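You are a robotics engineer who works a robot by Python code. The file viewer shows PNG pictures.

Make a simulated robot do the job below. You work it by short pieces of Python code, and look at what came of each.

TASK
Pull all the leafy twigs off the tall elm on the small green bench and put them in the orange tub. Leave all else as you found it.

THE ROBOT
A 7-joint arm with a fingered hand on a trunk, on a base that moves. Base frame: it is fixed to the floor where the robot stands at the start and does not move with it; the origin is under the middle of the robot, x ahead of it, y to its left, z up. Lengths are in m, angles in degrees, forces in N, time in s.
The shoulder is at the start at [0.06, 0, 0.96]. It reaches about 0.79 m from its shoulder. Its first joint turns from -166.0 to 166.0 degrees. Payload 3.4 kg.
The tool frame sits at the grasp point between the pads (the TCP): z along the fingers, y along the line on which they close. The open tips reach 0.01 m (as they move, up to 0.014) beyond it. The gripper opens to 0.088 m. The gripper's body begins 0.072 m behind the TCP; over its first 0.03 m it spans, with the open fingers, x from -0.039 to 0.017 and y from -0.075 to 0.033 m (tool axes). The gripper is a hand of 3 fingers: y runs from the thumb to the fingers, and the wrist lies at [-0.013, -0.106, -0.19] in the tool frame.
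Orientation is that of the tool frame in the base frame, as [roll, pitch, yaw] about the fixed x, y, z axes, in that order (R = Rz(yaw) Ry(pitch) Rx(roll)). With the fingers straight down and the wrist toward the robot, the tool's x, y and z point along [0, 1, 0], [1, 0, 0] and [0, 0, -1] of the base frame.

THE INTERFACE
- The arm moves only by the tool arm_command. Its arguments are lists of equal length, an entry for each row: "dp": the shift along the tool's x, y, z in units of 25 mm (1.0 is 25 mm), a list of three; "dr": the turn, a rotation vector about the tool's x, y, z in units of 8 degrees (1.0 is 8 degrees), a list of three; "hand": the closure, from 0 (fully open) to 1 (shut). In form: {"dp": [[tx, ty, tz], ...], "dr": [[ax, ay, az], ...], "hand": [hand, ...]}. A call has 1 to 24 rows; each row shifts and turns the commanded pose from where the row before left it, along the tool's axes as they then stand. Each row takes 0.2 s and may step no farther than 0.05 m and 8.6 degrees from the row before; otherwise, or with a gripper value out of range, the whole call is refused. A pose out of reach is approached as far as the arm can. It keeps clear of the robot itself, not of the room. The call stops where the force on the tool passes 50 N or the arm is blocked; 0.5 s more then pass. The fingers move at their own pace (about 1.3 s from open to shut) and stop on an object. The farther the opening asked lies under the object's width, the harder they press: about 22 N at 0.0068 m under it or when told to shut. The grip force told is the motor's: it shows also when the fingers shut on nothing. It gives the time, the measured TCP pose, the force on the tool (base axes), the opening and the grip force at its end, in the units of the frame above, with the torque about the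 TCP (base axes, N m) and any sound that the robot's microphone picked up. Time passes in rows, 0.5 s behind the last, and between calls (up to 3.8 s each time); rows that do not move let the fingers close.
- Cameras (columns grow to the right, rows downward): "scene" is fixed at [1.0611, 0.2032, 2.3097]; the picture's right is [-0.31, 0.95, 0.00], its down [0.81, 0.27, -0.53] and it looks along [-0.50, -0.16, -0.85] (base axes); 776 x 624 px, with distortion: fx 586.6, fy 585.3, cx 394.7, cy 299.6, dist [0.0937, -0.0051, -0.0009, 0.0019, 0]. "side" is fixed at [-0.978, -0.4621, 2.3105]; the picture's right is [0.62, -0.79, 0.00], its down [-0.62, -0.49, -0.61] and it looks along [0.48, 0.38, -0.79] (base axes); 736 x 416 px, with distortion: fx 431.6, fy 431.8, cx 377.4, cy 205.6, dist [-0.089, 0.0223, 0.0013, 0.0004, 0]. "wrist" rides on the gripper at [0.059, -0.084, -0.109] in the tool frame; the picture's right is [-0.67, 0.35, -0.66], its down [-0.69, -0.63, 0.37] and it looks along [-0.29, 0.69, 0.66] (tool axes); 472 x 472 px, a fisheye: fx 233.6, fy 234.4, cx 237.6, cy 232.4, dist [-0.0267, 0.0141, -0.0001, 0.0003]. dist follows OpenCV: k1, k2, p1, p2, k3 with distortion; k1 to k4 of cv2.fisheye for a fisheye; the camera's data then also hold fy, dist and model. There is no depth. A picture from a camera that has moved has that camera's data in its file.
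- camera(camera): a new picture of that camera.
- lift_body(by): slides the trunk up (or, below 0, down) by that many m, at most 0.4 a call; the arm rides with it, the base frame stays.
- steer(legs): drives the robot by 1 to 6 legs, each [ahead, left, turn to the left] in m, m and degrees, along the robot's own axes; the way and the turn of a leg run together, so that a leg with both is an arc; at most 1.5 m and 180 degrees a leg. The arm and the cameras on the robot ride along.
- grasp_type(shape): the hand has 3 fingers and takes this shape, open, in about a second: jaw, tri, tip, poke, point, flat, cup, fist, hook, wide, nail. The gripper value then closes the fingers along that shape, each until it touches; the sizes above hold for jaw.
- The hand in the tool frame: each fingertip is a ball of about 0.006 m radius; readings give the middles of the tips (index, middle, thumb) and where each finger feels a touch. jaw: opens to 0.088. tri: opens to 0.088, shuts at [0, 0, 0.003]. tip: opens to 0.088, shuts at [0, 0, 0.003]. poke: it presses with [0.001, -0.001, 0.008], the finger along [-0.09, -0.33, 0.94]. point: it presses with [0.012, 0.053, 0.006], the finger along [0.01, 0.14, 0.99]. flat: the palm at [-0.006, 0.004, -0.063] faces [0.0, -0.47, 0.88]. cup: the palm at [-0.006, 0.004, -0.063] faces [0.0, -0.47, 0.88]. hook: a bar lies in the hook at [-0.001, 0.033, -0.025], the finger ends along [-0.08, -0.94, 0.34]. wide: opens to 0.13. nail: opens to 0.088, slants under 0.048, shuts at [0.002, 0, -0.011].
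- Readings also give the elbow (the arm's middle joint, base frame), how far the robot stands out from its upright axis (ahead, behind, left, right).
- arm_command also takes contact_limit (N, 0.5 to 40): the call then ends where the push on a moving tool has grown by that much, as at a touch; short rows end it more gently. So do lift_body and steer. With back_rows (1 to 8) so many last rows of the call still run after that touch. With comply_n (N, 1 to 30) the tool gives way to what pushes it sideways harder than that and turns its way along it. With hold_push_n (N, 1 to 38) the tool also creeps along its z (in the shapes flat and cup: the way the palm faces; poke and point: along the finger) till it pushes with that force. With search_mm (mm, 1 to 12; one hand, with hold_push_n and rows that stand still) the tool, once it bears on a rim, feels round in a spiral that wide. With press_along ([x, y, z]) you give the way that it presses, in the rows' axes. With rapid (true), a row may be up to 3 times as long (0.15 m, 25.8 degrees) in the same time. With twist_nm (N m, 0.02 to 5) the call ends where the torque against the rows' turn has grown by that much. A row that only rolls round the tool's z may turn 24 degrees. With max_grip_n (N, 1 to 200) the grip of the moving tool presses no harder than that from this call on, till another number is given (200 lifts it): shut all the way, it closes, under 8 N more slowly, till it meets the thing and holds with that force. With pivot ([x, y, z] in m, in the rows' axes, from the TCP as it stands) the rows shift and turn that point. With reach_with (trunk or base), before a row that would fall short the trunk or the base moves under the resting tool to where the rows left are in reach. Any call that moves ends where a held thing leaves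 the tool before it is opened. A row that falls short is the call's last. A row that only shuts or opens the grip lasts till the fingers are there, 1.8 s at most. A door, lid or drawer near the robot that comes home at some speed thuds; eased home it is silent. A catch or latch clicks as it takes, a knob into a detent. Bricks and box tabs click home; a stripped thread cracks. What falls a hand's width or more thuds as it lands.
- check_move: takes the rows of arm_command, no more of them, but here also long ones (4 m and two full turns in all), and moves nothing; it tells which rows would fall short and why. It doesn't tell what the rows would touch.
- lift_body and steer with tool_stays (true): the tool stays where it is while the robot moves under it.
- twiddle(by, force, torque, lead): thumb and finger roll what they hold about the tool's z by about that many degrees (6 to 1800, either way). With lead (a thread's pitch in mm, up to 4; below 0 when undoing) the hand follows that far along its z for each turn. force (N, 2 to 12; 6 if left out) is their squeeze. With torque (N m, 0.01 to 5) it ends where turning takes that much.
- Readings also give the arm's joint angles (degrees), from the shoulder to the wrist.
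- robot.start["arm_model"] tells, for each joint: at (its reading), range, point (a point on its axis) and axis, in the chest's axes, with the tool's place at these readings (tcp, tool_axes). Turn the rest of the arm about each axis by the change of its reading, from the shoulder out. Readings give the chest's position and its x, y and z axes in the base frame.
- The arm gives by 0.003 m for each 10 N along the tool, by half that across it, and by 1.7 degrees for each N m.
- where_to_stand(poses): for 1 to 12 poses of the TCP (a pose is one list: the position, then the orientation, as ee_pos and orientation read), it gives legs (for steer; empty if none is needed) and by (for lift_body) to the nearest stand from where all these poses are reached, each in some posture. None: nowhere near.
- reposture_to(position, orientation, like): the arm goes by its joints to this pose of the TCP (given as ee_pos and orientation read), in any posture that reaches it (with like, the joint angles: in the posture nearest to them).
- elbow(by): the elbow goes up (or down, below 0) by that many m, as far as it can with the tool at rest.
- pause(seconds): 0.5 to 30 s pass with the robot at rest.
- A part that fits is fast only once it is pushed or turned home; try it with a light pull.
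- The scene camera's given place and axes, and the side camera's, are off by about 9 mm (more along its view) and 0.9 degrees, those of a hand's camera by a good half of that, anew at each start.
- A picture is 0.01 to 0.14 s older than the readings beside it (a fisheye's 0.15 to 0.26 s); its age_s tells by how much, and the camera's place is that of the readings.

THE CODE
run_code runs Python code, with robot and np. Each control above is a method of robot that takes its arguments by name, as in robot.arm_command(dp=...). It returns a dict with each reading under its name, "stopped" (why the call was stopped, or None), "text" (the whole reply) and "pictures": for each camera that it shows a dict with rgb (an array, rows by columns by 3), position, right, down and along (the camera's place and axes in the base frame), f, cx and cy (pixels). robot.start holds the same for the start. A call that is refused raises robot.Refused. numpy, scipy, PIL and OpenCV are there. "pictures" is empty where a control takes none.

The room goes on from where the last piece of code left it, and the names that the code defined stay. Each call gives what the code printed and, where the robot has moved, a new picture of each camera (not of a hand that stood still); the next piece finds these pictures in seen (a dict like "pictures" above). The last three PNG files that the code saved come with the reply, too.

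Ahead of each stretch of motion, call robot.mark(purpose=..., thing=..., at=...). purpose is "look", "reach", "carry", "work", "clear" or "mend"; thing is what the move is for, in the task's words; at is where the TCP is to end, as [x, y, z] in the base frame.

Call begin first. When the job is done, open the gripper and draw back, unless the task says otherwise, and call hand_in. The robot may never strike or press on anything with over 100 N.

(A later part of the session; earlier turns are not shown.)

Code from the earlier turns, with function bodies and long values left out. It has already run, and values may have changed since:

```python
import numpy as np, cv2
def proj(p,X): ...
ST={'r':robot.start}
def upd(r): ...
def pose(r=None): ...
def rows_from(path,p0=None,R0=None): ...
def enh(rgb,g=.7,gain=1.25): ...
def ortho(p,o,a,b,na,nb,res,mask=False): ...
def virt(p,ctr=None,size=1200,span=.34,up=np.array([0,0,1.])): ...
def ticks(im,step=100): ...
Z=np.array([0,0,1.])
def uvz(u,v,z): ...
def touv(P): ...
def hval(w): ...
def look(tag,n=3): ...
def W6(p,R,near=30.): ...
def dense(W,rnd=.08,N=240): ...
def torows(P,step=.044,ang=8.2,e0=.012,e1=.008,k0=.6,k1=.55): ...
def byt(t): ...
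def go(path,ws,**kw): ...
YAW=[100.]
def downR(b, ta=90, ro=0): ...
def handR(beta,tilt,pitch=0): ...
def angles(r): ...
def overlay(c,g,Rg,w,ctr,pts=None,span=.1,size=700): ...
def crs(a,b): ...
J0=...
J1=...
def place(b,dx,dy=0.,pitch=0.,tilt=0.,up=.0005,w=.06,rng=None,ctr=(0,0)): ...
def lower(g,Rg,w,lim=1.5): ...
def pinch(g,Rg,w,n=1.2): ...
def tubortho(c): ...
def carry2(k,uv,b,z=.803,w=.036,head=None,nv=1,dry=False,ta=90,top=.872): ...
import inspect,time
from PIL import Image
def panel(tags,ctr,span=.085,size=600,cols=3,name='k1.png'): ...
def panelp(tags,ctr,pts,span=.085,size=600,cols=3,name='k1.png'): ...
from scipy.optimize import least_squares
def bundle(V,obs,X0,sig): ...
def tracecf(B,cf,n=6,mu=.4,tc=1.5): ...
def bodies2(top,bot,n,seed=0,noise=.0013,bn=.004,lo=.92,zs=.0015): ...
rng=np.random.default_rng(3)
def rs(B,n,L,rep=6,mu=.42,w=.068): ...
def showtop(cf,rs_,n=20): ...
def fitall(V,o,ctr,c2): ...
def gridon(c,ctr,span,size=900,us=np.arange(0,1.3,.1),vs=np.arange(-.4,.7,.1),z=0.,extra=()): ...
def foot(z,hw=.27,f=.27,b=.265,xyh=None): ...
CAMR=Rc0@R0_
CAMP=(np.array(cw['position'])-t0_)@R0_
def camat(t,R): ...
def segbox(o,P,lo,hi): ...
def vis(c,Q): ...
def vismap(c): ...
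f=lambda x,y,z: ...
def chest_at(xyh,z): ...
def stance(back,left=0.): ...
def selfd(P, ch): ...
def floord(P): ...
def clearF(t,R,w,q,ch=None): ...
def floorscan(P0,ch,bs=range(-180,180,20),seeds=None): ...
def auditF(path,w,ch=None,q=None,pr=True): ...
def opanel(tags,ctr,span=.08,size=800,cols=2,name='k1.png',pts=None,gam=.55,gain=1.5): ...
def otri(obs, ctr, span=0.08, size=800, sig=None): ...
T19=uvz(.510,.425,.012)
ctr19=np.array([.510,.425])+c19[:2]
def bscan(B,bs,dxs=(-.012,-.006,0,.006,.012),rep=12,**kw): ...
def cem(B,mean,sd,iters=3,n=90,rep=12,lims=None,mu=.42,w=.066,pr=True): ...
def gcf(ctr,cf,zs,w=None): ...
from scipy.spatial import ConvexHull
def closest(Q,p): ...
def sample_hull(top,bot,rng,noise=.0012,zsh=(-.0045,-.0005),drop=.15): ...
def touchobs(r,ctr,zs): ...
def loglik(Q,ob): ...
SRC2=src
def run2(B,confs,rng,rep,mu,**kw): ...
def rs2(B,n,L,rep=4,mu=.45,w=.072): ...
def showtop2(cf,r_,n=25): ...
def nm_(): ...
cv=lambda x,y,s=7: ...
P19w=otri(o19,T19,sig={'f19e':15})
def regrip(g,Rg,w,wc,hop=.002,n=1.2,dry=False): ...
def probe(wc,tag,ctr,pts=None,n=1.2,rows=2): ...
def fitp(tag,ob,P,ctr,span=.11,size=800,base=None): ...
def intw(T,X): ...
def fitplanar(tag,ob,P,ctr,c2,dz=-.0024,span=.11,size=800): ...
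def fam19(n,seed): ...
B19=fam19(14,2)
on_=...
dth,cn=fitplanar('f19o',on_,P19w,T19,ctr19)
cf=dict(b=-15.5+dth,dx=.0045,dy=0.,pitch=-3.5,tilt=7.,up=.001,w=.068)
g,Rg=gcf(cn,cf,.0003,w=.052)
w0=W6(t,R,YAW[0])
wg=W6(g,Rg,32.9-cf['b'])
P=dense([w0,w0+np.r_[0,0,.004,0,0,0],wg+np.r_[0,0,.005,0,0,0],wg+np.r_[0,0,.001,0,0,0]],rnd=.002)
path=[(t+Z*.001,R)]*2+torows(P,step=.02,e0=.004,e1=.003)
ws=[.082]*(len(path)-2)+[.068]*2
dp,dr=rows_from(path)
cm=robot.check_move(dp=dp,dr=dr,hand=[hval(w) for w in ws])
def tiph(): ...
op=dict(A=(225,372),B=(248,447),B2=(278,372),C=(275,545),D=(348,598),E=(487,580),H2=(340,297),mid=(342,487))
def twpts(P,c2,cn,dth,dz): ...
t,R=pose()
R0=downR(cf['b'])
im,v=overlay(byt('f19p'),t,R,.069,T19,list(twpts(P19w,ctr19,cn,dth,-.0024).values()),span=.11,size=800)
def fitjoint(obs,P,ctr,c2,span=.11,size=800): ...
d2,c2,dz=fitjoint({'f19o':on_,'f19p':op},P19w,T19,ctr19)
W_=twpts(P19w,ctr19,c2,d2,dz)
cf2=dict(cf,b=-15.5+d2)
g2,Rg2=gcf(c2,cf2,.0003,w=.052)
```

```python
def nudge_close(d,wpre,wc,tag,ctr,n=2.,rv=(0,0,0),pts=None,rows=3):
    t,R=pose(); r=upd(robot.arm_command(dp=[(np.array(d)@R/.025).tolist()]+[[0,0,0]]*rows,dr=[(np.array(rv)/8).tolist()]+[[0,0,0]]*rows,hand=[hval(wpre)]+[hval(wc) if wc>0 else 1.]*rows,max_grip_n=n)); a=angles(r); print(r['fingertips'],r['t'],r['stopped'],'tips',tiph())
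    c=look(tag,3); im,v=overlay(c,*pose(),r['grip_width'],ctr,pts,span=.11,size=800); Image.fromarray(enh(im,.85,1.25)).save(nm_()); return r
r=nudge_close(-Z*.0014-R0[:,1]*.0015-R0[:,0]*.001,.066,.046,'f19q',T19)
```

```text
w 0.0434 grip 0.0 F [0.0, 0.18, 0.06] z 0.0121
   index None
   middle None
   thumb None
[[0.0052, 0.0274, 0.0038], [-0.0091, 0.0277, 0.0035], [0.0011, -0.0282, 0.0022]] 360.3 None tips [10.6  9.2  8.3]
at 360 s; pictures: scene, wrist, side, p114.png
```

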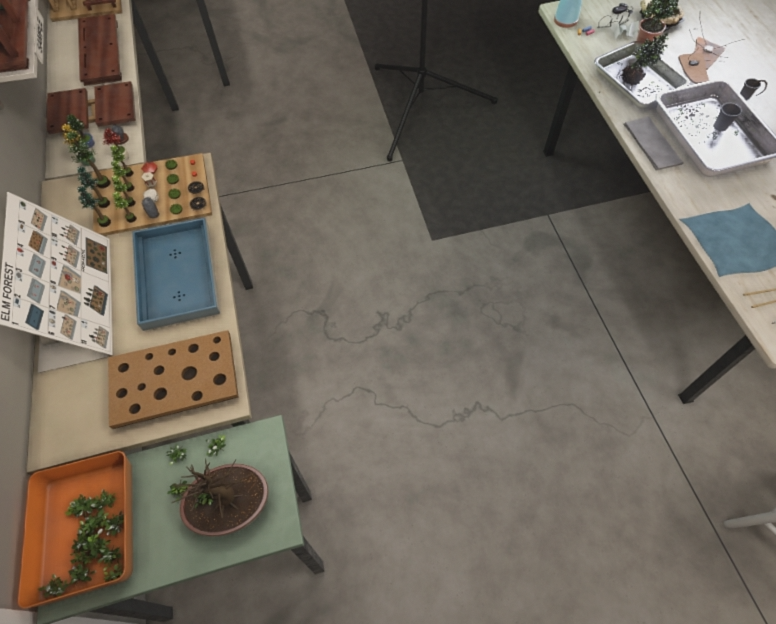

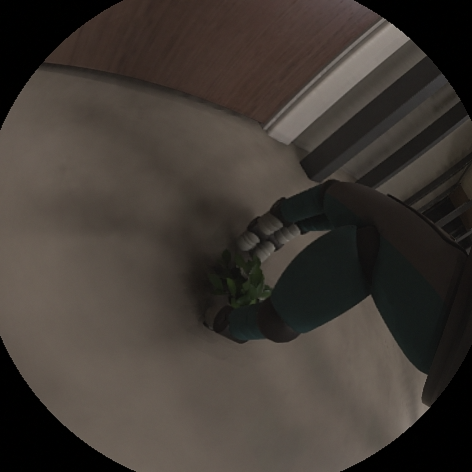

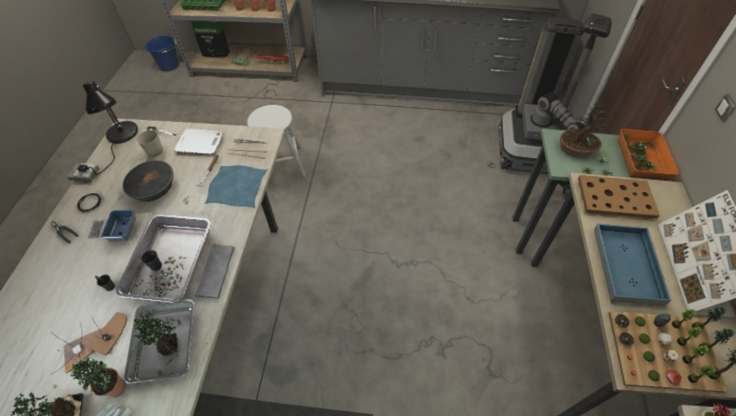

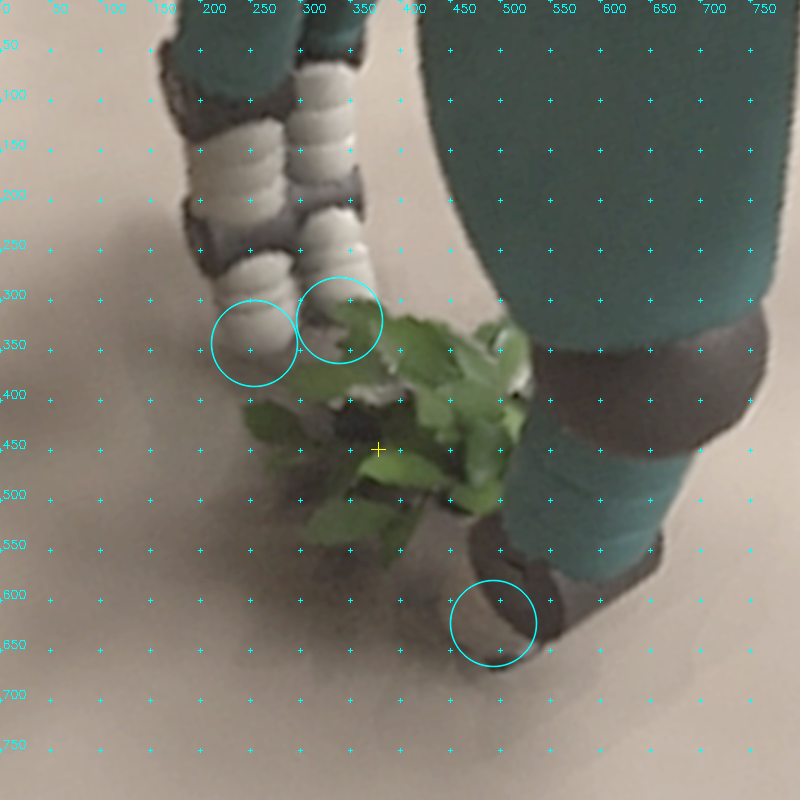

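```python
src=SRC2.replace('def simulate2(','def simulate3(').replace('if hook: g,R=hook(t,g0,R0)','if hook:\n            if it%5==0: gn,Rn,smin=hook(t+5*dt,g0,R0); dg=(gn-g)/5; dR=(Rn-R)/5\n            g=g+dg; R=R+dR')
exec(src)
def flipsched(A,vc=.03):
    # A: arrays w,w1,w2,dz,sy,dp ; opening runs down at vc m/s
    def hook(t,g0,R0):
        wc=A['w']-vc*t; f=np.clip((A['w1']-wc)/(A['w1']-A['w2']),0,1); tl=np.maximum(0,t-(A['w']-.004)/vc)
        y=R0[:,:,1].copy(); y[:,2]=0; y/=np.linalg.norm(y,axis=1)[:,None]
        g=g0+y*(A['sy']*f)[:,None]; g[:,2]+=A['dz']*f+np.minimum(.03,tl*.08)
        a=np.radians(A['dp'])*f; Rx=np.zeros((len(f),3,3)); Rx[:,0,0]=1; Rx[:,1,1]=Rx[:,2,2]=np.cos(a); Rx[:,2,1]=np.sin(a); Rx[:,1,2]=-np.sin(a)
        return g.astype(np.float32),(R0@Rx).astype(np.float32),(np.maximum(wc,0)/.088).astype(np.float32)[:,None]
    return hook
def run3(B,confs,rng,rep,mus=(.32,.5),vc=.04,trace=False,Fmax=1.2):
    G=[];Rr=[];bi=[];A={k:[] for k in('w','w1','w2','dz','sy','dp')}
    for cf in confs:
        c_={k:v for k,v in cf.items() if k in('b','dx','dy','pitch','tilt','up','w')}
        for j in rng.permutation(max(len(B),rep))[:rep]%len(B):
            g_,R_=place(rng=rng,**c_); G.append(g_);Rr.append(R_);bi.append(j)
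            for k in A: A[k].append(cf.get(k,0.))
    A={k:np.array(v) for k,v in A.items()}; A['w2']=np.minimum(A['w2'],A['w1']-.004); mu=rng.uniform(*mus,len(bi)); T=(A['w'].max()-.004)/vc
    res=simulate3(B,np.array(bi),G,Rr,A['w'],mu,hook=flipsched(A,vc),tc=T,tl=.65,v=.04,trace=trace,Fmax=Fmax)
    return res if trace else res[0].reshape(len(confs),rep)
def rs3(B,n,L,rep=2,w=.064):
    confs=[{**{k:float(rng.uniform(*v)) for k,v in L.items()},'w':w} for _ in range(n)]
    for c_ in confs: c_['up']=max(.0005,c_['up'])
    return confs,np.vstack([run3(B,confs[i:i+500],rng,rep) for i in range(0,n,500)])
t0=time.time(); cfF,rF=rs3(B19,1500,dict(b=(-180,180),dx=(-.008,.008),pitch=(-6,8),tilt=(-8,8),up=(-.003,.003),w1=(.022,.046),w2=(.01,.025),dz=(.004,.024),sy=(-.015,.015),dp=(-15,15))); print(time.time()-t0,(rF>0).mean(),(rF>1).mean())
def showtop3(cf,r_,n=25):
    y=(r_>0).mean(1)
    for i in np.argsort(-y)[:n]: print('%.2f'%y[i],{k:(round(v*1000,1) if k in('dx','dy','up','w1','w2','dz','sy') else round(v)) for k,v in cf[i].items() if k!='w'})
showtop3(cfF,rF,40)
```

```text
95.61692023277283 0.11966666666666667 0.11966666666666667
1.00 {'b': -37, 'dx': 1.5, 'pitch': 0, 'tilt': -4, 'up': 0.5, 'w1': 26.7, 'w2': 23.3, 'dz': 5.9, 'sy': 11.5, 'dp': 11}
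1.00 {'b': -14, 'dx': 2.0, 'pitch': -2, 'tilt': 3, 'up': 0.5, 'w1': 30.9, 'w2': 15.3, 'dz': 20.9, 'sy': 4.1, 'dp': -13}
1.00 {'b': -156, 'dx': 5.3, 'pitch': -1, 'tilt': 4, 'up': 0.5, 'w1': 28.9, 'w2': 14.6, 'dz': 22.6, 'sy': 2.8, 'dp': 7}
1.00 {'b': 71, 'dx': 3.0, 'pitch': -1, 'tilt': -3, 'up': 0.5, 'w1': 34.9, 'w2': 19.6, 'dz': 21.5, 'sy': -0.2, 'dp': -6}
1.00 {'b': 163, 'dx': 3.5, 'pitch': -3, 'tilt': -1, 'up': 0.5, 'w1': 22.8, 'w2': 15.0, 'dz': 4.3, 'sy': 12.4, 'dp': -14}
1.00 {'b': -2, 'dx': 2.0, 'pitch': -5, 'tilt': 2, 'up': 0.8, 'w1': 33.4, 'w2': 20.3, 'dz': 18.2, 'sy': 6.2, 'dp': 4}
1.00 {'b': -105, 'dx': -3.9, 'pitch': 0, 'tilt': -6, 'up': 0.5, 'w1': 26.8, 'w2': 13.9, 'dz': 23.3, 'sy': 3.7, 'dp': -7}
1.00 {'b': 63, 'dx': -1.3, 'pitch': -1, 'tilt': -4, 'up': 2.2, 'w1': 30.0, 'w2': 19.1, 'dz': 18.3, 'sy': -7.8, 'dp': 3}
1.00 {'b': 164, 'dx': 4.1, 'pitch': 1, 'tilt': -2, 'up': 2.5, 'w1': 26.6, 'w2': 24.5, 'dz': 12.7, 'sy': 5.9, 'dp': -3}
1.00 {'b': -119, 'dx': 4.7, 'pitch': 1, 'tilt': -1, 'up': 0.5, 'w1': 32.9, 'w2': 14.9, 'dz': 11.6, 'sy': 1.5, 'dp': -9}
1.00 {'b': -3, 'dx': -6.4, 'pitch': 0, 'tilt': 2, 'up': 1.4, 'w1': 30.2, 'w2': 13.6, 'dz': 6.5, 'sy': 10.9, 'dp': -2}
1.00 {'b': 68, 'dx': 2.4, 'pitch': -5, 'tilt': -6, 'up': 0.5, 'w1': 29.4, 'w2': 11.8, 'dz': 18.5, 'sy': 3.4, 'dp': 11}
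1.00 {'b': -109, 'dx': 0.4, 'pitch': -4, 'tilt': -3, 'up': 0.5, 'w1': 38.7, 'w2': 24.6, 'dz': 14.7, 'sy': 14.7, 'dp': -9}
1.00 {'b': -112, 'dx': 1.5, 'pitch': 1, 'tilt': 0, 'up': 0.5, 'w1': 25.4, 'w2': 22.3, 'dz': 10.4, 'sy': 4.2, 'dp': -8}
1.00 {'b': 154, 'dx': 1.2, 'pitch': 1, 'tilt': 1, 'up': 0.5, 'w1': 25.6, 'w2': 13.3, 'dz': 16.2, 'sy': -9.2, 'dp': -10}
1.00 {'b': 2, 'dx': -3.1, 'pitch': -2, 'tilt': -1, 'up': 1.9, 'w1': 27.8, 'w2': 20.3, 'dz': 12.5, 'sy': 5.0, 'dp': -1}
1.00 {'b': -103, 'dx': -0.1, 'pitch': 1, 'tilt': -1, 'up': 0.5, 'w1': 34.4, 'w2': 15.7, 'dz': 8.9, 'sy': -0.8, 'dp': -14}
1.00 {'b': 74, 'dx': 4.1, 'pitch': -1, 'tilt': 4, 'up': 1.1, 'w1': 39.8, 'w2': 20.2, 'dz': 11.0, 'sy': 3.8, 'dp': 2}
1.00 {'b': -172, 'dx': -1.7, 'pitch': 2, 'tilt': 2, 'up': 0.5, 'w1': 33.3, 'w2': 20.0, 'dz': 11.3, 'sy': 7.9, 'dp': -7}
1.00 {'b': -175, 'dx': -1.3, 'pitch': 3, 'tilt': -6, 'up': 2.7, 'w1': 43.2, 'w2': 17.6, 'dz': 6.1, 'sy': 11.2, 'dp': 13}
1.00 {'b': -127, 'dx': 5.1, 'pitch': -2, 'tilt': -2, 'up': 0.5, 'w1': 33.1, 'w2': 24.6, 'dz': 4.1, 'sy': -8.2, 'dp': 8}
1.00 {'b': -20, 'dx': -0.2, 'pitch': -3, 'tilt': -5, 'up': 0.7, 'w1': 36.5, 'w2': 24.9, 'dz': 12.0, 'sy': 6.7, 'dp': -11}
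1.00 {'b': 78, 'dx': 4.2, 'pitch': -1, 'tilt': 3, 'up': 0.5, 'w1': 22.9, 'w2': 12.3, 'dz': 18.6, 'sy': 0.9, 'dp': -1}
1.00 {'b': 63, 'dx': 6.3, 'pitch': -1, 'tilt': 5, 'up': 2.1, 'w1': 28.7, 'w2': 13.8, 'dz': 21.9, 'sy': 13.9, 'dp': -4}
1.00 {'b': -104, 'dx': -2.8, 'pitch': -3, 'tilt': -7, 'up': 0.5, 'w1': 33.7, 'w2': 16.8, 'dz': 10.7, 'sy': 4.7, 'dp': 8}
1.00 {'b': 178, 'dx': -1.9, 'pitch': -2, 'tilt': 4, 'up': 0.5, 'w1': 40.3, 'w2': 17.8, 'dz': 19.2, 'sy': -6.7, 'dp': -10}
1.00 {'b': 168, 'dx': 1.4, 'pitch': -5, 'tilt': 6, 'up': 0.5, 'w1': 40.9, 'w2': 21.4, 'dz': 18.7, 'sy': 10.1, 'dp': 1}
1.00 {'b': 156, 'dx': 1.6, 'pitch': -2, 'tilt': -7, 'up': 0.5, 'w1': 27.9, 'w2': 20.4, 'dz': 18.7, 'sy': 10.3, 'dp': -6}
1.00 {'b': -8, 'dx': -3.6, 'pitch': 0, 'tilt': -4, 'up': 0.5, 'w1': 23.1, 'w2': 22.0, 'dz': 7.4, 'sy': 6.5, 'dp': 4}
1.00 {'b': 62, 'dx': 5.3, 'pitch': -3, 'tilt': 6, 'up': 0.5, 'w1': 26.4, 'w2': 10.5, 'dz': 13.1, 'sy': -0.9, 'dp': 5}
1.00 {'b': -95, 'dx': -0.5, 'pitch': -1, 'tilt': 4, 'up': 1.5, 'w1': 24.6, 'w2': 16.0, 'dz': 6.2, 'sy': -7.5, 'dp': -14}
1.00 {'b': -96, 'dx': 5.1, 'pitch': 0, 'tilt': 2, 'up': 0.5, 'w1': 29.4, 'w2': 22.9, 'dz': 11.6, 'sy': -6.0, 'dp': 10}
1.00 {'b': 83, 'dx': 1.9, 'pitch': -1, 'tilt': -1, 'up': 0.5, 'w1': 27.4, 'w2': 15.9, 'dz': 14.0, 'sy': 0.9, 'dp': -7}
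1.00 {'b': 57, 'dx': 7.9, 'pitch': 0, 'tilt': -1, 'up': 0.8, 'w1': 35.8, 'w2': 11.0, 'dz': 20.9, 'sy': 6.4, 'dp': -4}
1.00 {'b': -143, 'dx': 2.7, 'pitch': -1, 'tilt': -6, 'up': 0.5, 'w1': 32.6, 'w2': 15.2, 'dz': 9.8, 'sy': -5.8, 'dp': 0}
1.00 {'b': -116, 'dx': 3.0, 'pitch': 3, 'tilt': -7, 'up': 0.5, 'w1': 32.2, 'w2': 24.5, 'dz': 7.4, 'sy': 13.0, 'dp': -4}
1.00 {'b': -155, 'dx': 0.0, 'pitch': -1, 'tilt': -5, 'up': 0.5, 'w1': 38.7, 'w2': 11.0, 'dz': 20.2, 'sy': -8.5, 'dp': 9}
1.00 {'b': -100, 'dx': -5.4, 'pitch': -3, 'tilt': -1, 'up': 0.5, 'w1': 40.2, 'w2': 22.2, 'dz': 5.1, 'sy': 10.3, 'dp': -10}
1.00 {'b': -125, 'dx': 4.1, 'pitch': -2, 'tilt': -7, 'up': 0.7, 'w1': 30.7, 'w2': 18.6, 'dz': 11.2, 'sy': -11.7, 'dp': -14}
1.00 {'b': -134, 'dx': 4.3, 'pitch': 0, 'tilt': 4, 'up': 0.5, 'w1': 33.1, 'w2': 10.9, 'dz': 6.3, 'sy': -12.8, 'dp': 8}
at 360 s; pictures: none, as the robot has not moved
```

```python
y=(rF>0).mean(1)
for k in ('b','dx','pitch','w1','w2','dz','sy','dp'):
    x=np.array([c_[k] for c_ in cfF]); e=np.quantile(x,np.linspace(0,1,13 if k=='b' else 6)); print(k,[(round(float((a+b)/2*(1000 if abs(x).max()<1 else 1))),round(float(y[(x>=a)&(x<=b)].mean()),2)) for a,b in zip(e[:-1],e[1:])])
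def cem3(B,mean,sd,iters=3,n=80,rep=6,lims=None,mus=(.3,.42),w=.064,fixed_=None):
    keys=list(mean); m=np.array([mean[k] for k in keys],float); s=np.array([sd[k] for k in keys],float); L=dict(up=(.0005,.02),w1=(.012,.05),w2=(.005,.04),dz=(0,.035)); L.update(lims or {})
    mk=lambda x:{**dict(dy=0.,tilt=0.,pitch=0.,up=.0008,w=w),**(fixed_ or {}),**dict(zip(keys,map(float,x)))}
    for it in range(iters):
        X=m+rng.normal(size=(n,len(keys)))*s
        for j,k in enumerate(keys):
            if k in L: X[:,j]=np.clip(X[:,j],*L[k])
        y=(run3(B,[mk(x) for x in X],rng,rep,mus)>0).mean(1); el=np.argsort(-y-rng.random(n)*1e-3)[:max(8,n//5)]; m=X[el].mean(0); s=.4*s+.6*X[el].std(0)
        print(it,'mean %.2f elite %.2f'%(y.mean(),y[el].mean()),{k:(round(a*1000,1),round(b*1000,1)) if k in('dx','dy','up','w1','w2','dz','sy') else (round(a,1),round(b,1)) for k,a,b in zip(keys,m.tolist(),s.tolist())})
    return mk(m)
t0=time.time()
SD=dict(b=14,dx=.004,pitch=3,w1=.007,w2=.005,dz=.006,sy=.007,dp=8)
fa=cem3(B19,dict(b=-12,dx=0,pitch=-1,w1=.032,w2=.018,dz=.015,sy=.003,dp=0),SD,4); fb=cem3(B19,dict(b=-100,dx=0,pitch=0,w1=.032,w2=.018,dz=.015,sy=0,dp=0),SD,4)
print((run3(B19,[fa,fb],rng,60,(.3,.42))>0).mean(1),time.time()-t0)
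```

```text
b [(-165, 0.14), (-136, 0.18), (-105, 0.26), (-75, 0.04), (-46, 0.06), (-18, 0.14), (10, 0.08), (39, 0.05), (71, 0.2), (103, 0.04), (133, 0.04), (164, 0.19)]
dx [(-6, 0.07), (-3, 0.13), (0, 0.16), (3, 0.12), (6, 0.11)]
pitch [(-5, 0.09), (-2, 0.26), (1, 0.17), (4, 0.07), (7, 0.02)]
w1 [(24, 0.12), (29, 0.13), (33, 0.14), (38, 0.12), (43, 0.1)]
w2 [(12, 0.12), (15, 0.12), (18, 0.12), (21, 0.11), (24, 0.13)]
dz [(6, 0.13), (10, 0.14), (14, 0.13), (18, 0.12), (22, 0.09)]
sy [(-12, 0.1), (-6, 0.14), (0, 0.12), (6, 0.13), (12, 0.11)]
dp [(-12, 0.12), (-6, 0.12), (0, 0.12), (6, 0.12), (12, 0.11)]
0 mean 0.16 elite 0.49 {'b': (-11.8, 12.4), 'dx': (0.5, 3.2), 'pitch': (-1.2, 2.7), 'w1': (33.2, 6.6), 'w2': (17.7, 5.0), 'dz': (13.5, 5.4), 'sy': (2.9, 7.1), 'dp': (3.6, 7.8)}
1 mean 0.22 elite 0.53 {'b': (-14.0, 9.7), 'dx': (0.9, 2.9), 'pitch': (-2.4, 2.4), 'w1': (37.9, 5.4), 'w2': (19.8, 4.3), 'dz': (13.0, 5.8), 'sy': (4.4, 6.2), 'dp': (1.9, 6.5)}
2 mean 0.27 elite 0.61 {'b': (-15.5, 7.8), 'dx': (1.7, 3.0), 'pitch': (-3.1, 2.2), 'w1': (37.2, 5.4), 'w2': (20.8, 4.4), 'dz': (10.9, 5.1), 'sy': (1.6, 5.0), 'dp': (0.6, 6.3)}
3 mean 0.23 elite 0.49 {'b': (-13.6, 7.0), 'dx': (2.2, 2.8), 'pitch': (-3.6, 1.8), 'w1': (35.1, 5.3), 'w2': (20.1, 3.7), 'dz': (11.4, 4.5), 'sy': (1.9, 4.9), 'dp': (0.0, 6.4)}
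0 mean 0.40 elite 0.96 {'b': (-113.2, 10.4), 'dx': (-0.0, 2.9), 'pitch': (-0.1, 2.3), 'w1': (31.5, 6.2), 'w2': (16.7, 4.8), 'dz': (16.8, 5.4), 'sy': (0.2, 6.5), 'dp': (-1.8, 7.6)}
1 mean 0.65 elite 1.00 {'b': (-114.2, 8.4), 'dx': (0.1, 2.5), 'pitch': (0.3, 1.7), 'w1': (30.7, 6.7), 'w2': (17.2, 5.4), 'dz': (14.4, 5.1), 'sy': (1.5, 5.7), 'dp': (-2.1, 8.0)}
2 mean 0.70 elite 1.00 {'b': (-112.0, 7.6), 'dx': (0.0, 1.8), 'pitch': (0.4, 1.4), 'w1': (29.0, 5.8), 'w2': (16.4, 5.6), 'dz': (16.4, 3.9), 'sy': (2.5, 5.6), 'dp': (-2.6, 6.9)}
3 mean 0.76 elite 1.00 {'b': (-112.7, 5.8), 'dx': (-0.4, 1.6), 'pitch': (0.1, 1.2), 'w1': (31.8, 4.9), 'w2': (17.0, 4.8), 'dz': (16.0, 3.9), 'sy': (2.1, 4.9), 'dp': (-2.5, 7.0)}
[0.25   0.9667] 90.35413813591003
at 360 s; pictures: none, as the robot has not moved
```

```python
from PIL import ImageDraw
def drawtrace(B,cf,n=4,mus=(.35,.45),name=None,vc=.04,seed=0):
    rg_=np.random.default_rng(seed); G=[];Rr=[]; c_={k:v for k,v in cf.items() if k in('b','dx','dy','pitch','tilt','up','w')}
    for i in range(n): g_,R_=place(rng=rg_,**c_); G.append(g_);Rr.append(R_)
    A={k:np.full(n,cf.get(k,0.)) for k in('w','w1','w2','dz','sy','dp')}; hk=flipsched(A,vc); T=(cf['w']-.004)/vc
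    ok,ang,out=simulate3(B,np.arange(n)%len(B),G,Rr,A['w'],rg_.uniform(*mus,n),hook=hk,tc=T,tl=.65,v=.04,trace=True)
    fr=out[4:20:2]; S=220; im=Image.new('RGB',(S*len(fr),S*2*n),'white'); d=ImageDraw.Draw(im); R0=handR(-cf['b'],0,0)
    for j,(t_,x,s,fn,M) in enumerate(fr):
        g,R,_=hk(t_,np.array(G,np.float32),np.array(Rr,np.float32))
        for i in range(n):
            V=B[i%len(B)]['V']; V=V[np.abs(V).sum(1)>0]; W_=V@M[i].T+x[i]; J=(J0+(J1-J0)*s[i,[0,0,1]][:,None,None]).reshape(9,3)@R[i].T+g[i]; H=ConvexHull(V)
            for row,f in enumerate((lambda P:np.c_[(P-G[i])@R0[:,1]*2400+S/2,S-20-P[:,2]*2400],lambda P:np.c_[(P-G[i])@R0[:,1]*2400+S/2,(P-G[i])@R0[:,0]*2400+S/2])):
                o=np.array([j*S,(2*i+row)*S]); p=f(W_)+o
                for tr in H.simplices: d.polygon([tuple(p[k]) for k in tr],outline=(0,150,0))
                q=f(J)+o
                for a in (0,3,6):
                    d.line([tuple(q[a]),tuple(q[a+1]),tuple(q[a+2])],fill=(200,0,0) if a==6 else (0,0,200),width=2); d.ellipse([q[a,0]-14,q[a,1]-14,q[a,0]+14,q[a,1]+14],outline=(200,0,0) if a==6 else (0,0,200))
                if row==0: d.line([tuple(o+[0,S-20]),tuple(o+[S,S-20])],fill=0); d.text(tuple(o+4),'t%.1f w%.0f ok%d F%.1f'%(t_,s[i].sum()*44,ok[i],fn[i,4:].sum()),fill=0)
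    im.save(name or nm_())
drawtrace(B19,dict(b=-88,dx=.003,pitch=2,tilt=0,up=.0005,w=.064,w1=.03,w2=.016,dz=.014,sy=0,dp=0),4)
```

```text
at 360 s; pictures: p115.png
```

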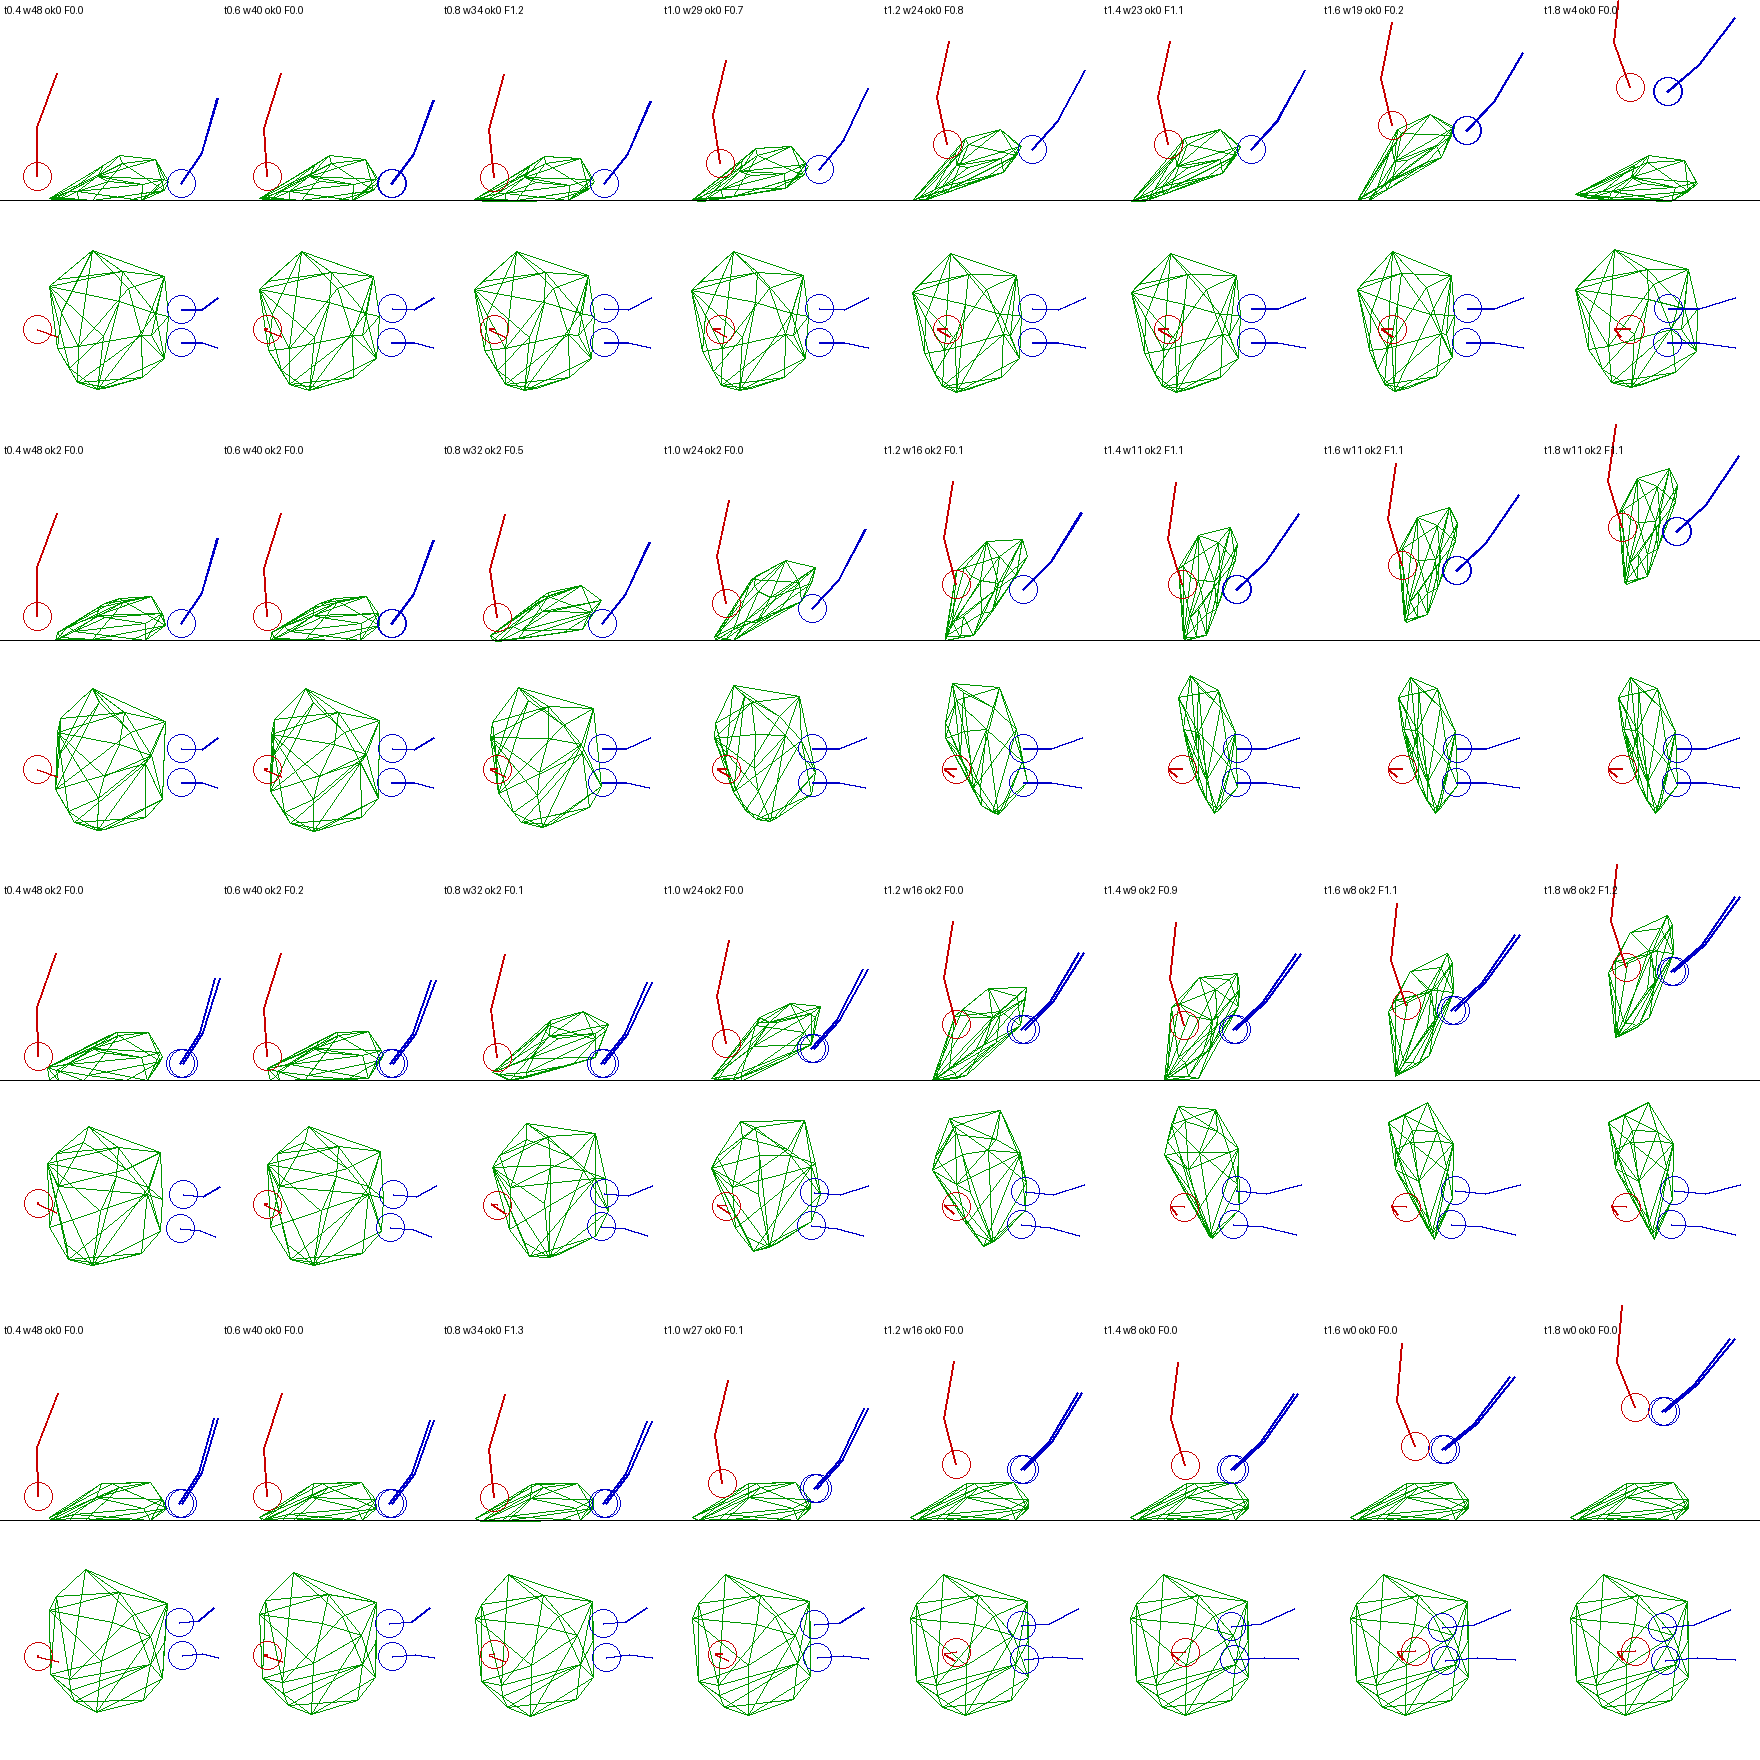

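```python
r=probe(.037,'f19r',T19,None,n=2.,rows=3)
```

```text
w 0.0373 grip 1.1 F [0.29, -0.15, 0.43] z 0.0124
   index None
   middle {'p': [-9.8, 21.6, 2.6], 'lat': -4, 'down': -11}
   thumb {'p': [-2.1, -25.7, -14.8], 'lat': -81, 'down': -89}
[[0.0054, 0.0235, 0.0046], [-0.0094, 0.027, 0.0037], [-0.0008, -0.0259, 0.0036]] 361.5
at 361 s; pictures: scene, wrist, side, p116.png
```

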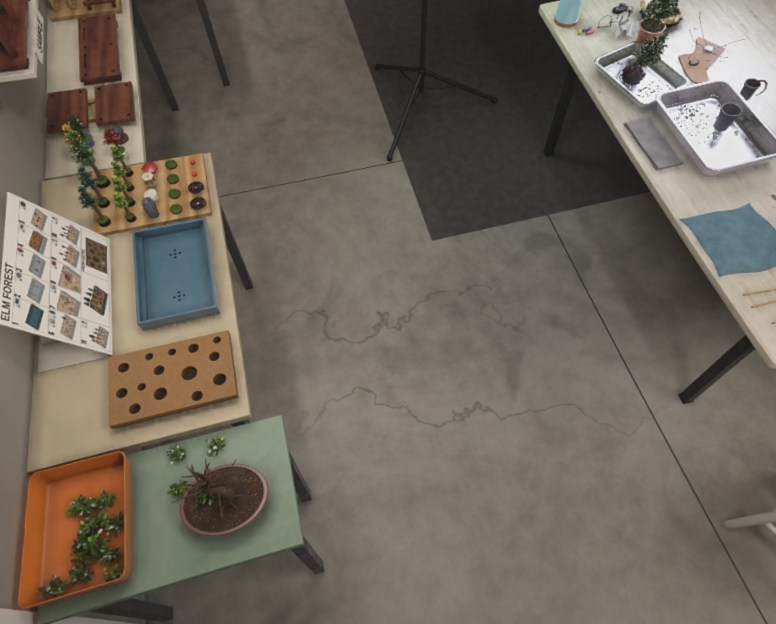

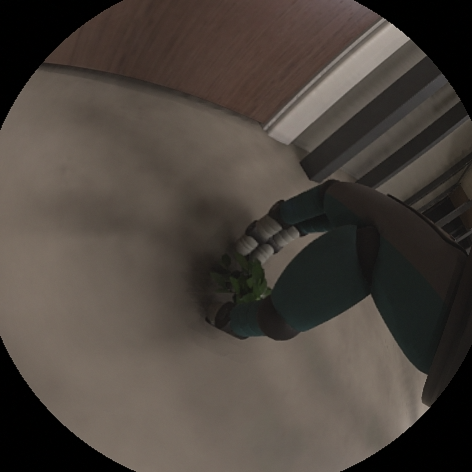

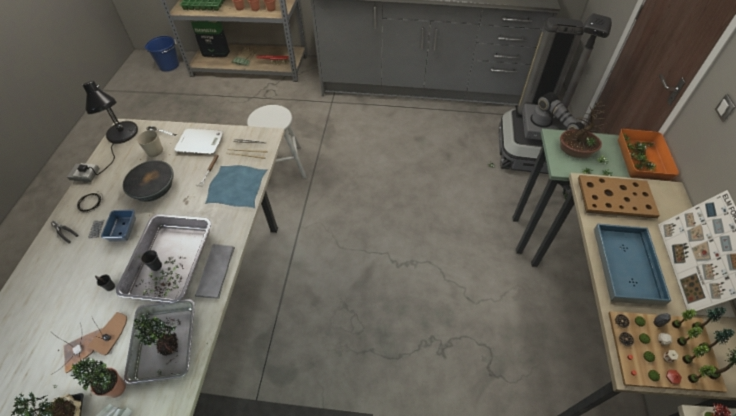

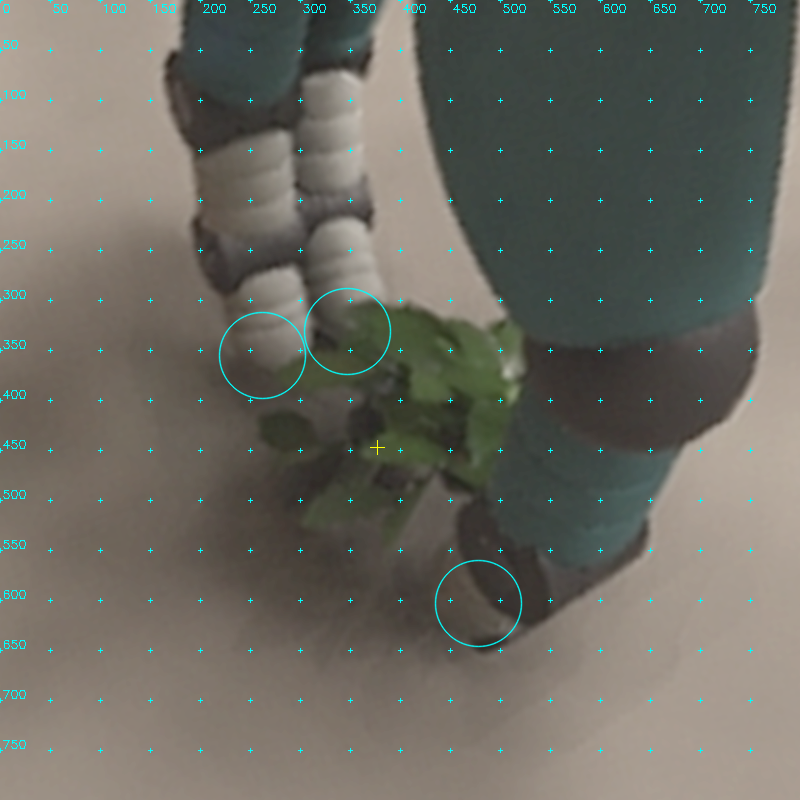

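```python
r=probe(.031,'f19s',T19,None,n=1.6,rows=3)
```

```text
w 0.0318 grip 1.1 F [-0.13, -0.14, -0.08] z 0.0121
   index None
   middle None
   thumb None
[[0.0048, 0.0202, 0.0028], [-0.0087, 0.0225, 0.0032], [0.0019, -0.0229, 0.0017]] 362.7
at 363 s; pictures: scene, wrist, side, p117.png
```

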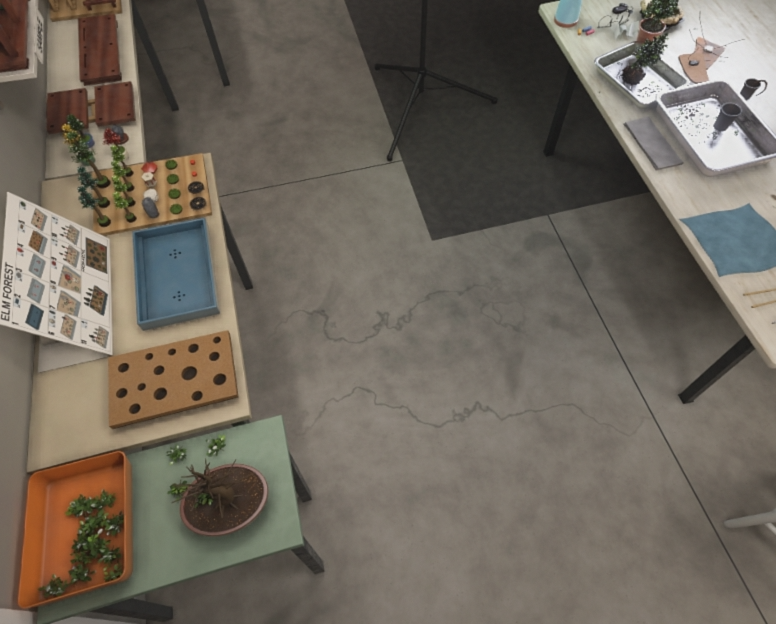

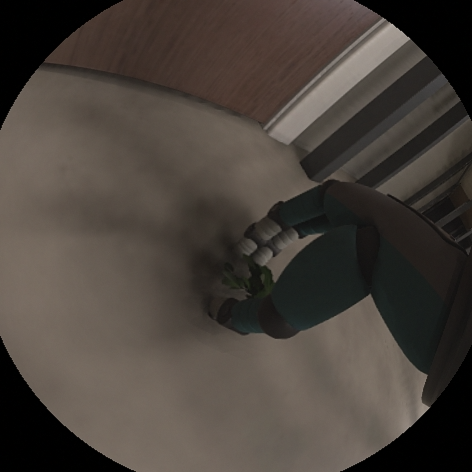

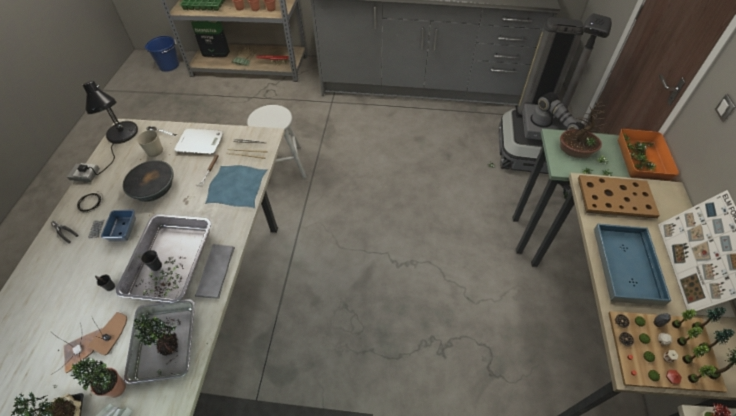

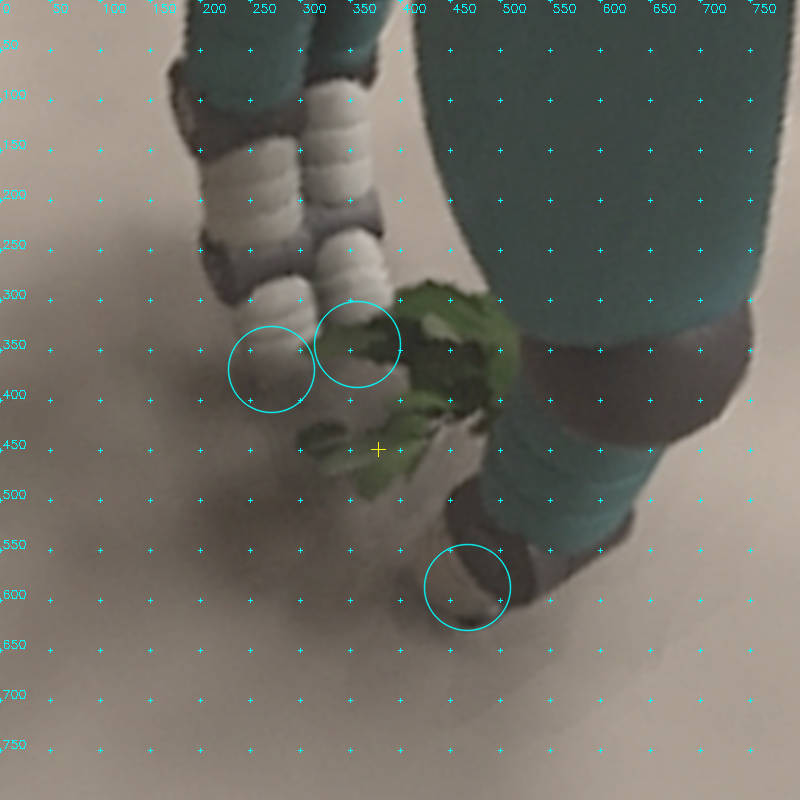

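```python
ims=[];VT={}
for t_ in ('f19p','f19g','f19j','f19h','f19i','f19s'):
    c=byt(t_); Rc=np.array([c['right'],c['down'],c['along']]); Rt_=Rc.T@CAMR; tt_=np.array(c['position'])-Rt_@CAMP
    im=enh(ortho(c,tt_+Rt_@[.007,-.06,-.06],Rt_[:,1],Rt_[:,2],600,400,.0002),.55,1.5).copy()
    for y in range(-60,61,10):
        for z in range(-60,21,10): cv2.drawMarker(im,((y+60)*5,(z+60)*5),(255,0,255) if (y or z) else (255,255,0),cv2.MARKER_CROSS,5)
    for y in range(-50,51,20): cv2.putText(im,str(y),((y+60)*5-10,395),0,.45,(255,0,255))
    for z in range(-50,11,10): cv2.putText(im,str(z),(2,(z+60)*5+4),0,.45,(255,0,255))
    cv2.putText(im,t_,(500,20),0,.6,(255,255,0),2); ims.append(im)
Image.fromarray(np.vstack([np.hstack(ims[:3]),np.hstack(ims[3:])])).save(nm_())
c=byt('f19s'); Image.fromarray(ticks(enh(virt(c,pose()[0]+Z*.008,900,.08)['rgb'],.45,1.9),50)).save(nm_())
```

```text
at 363 s; pictures: p118.png, p119.png
```

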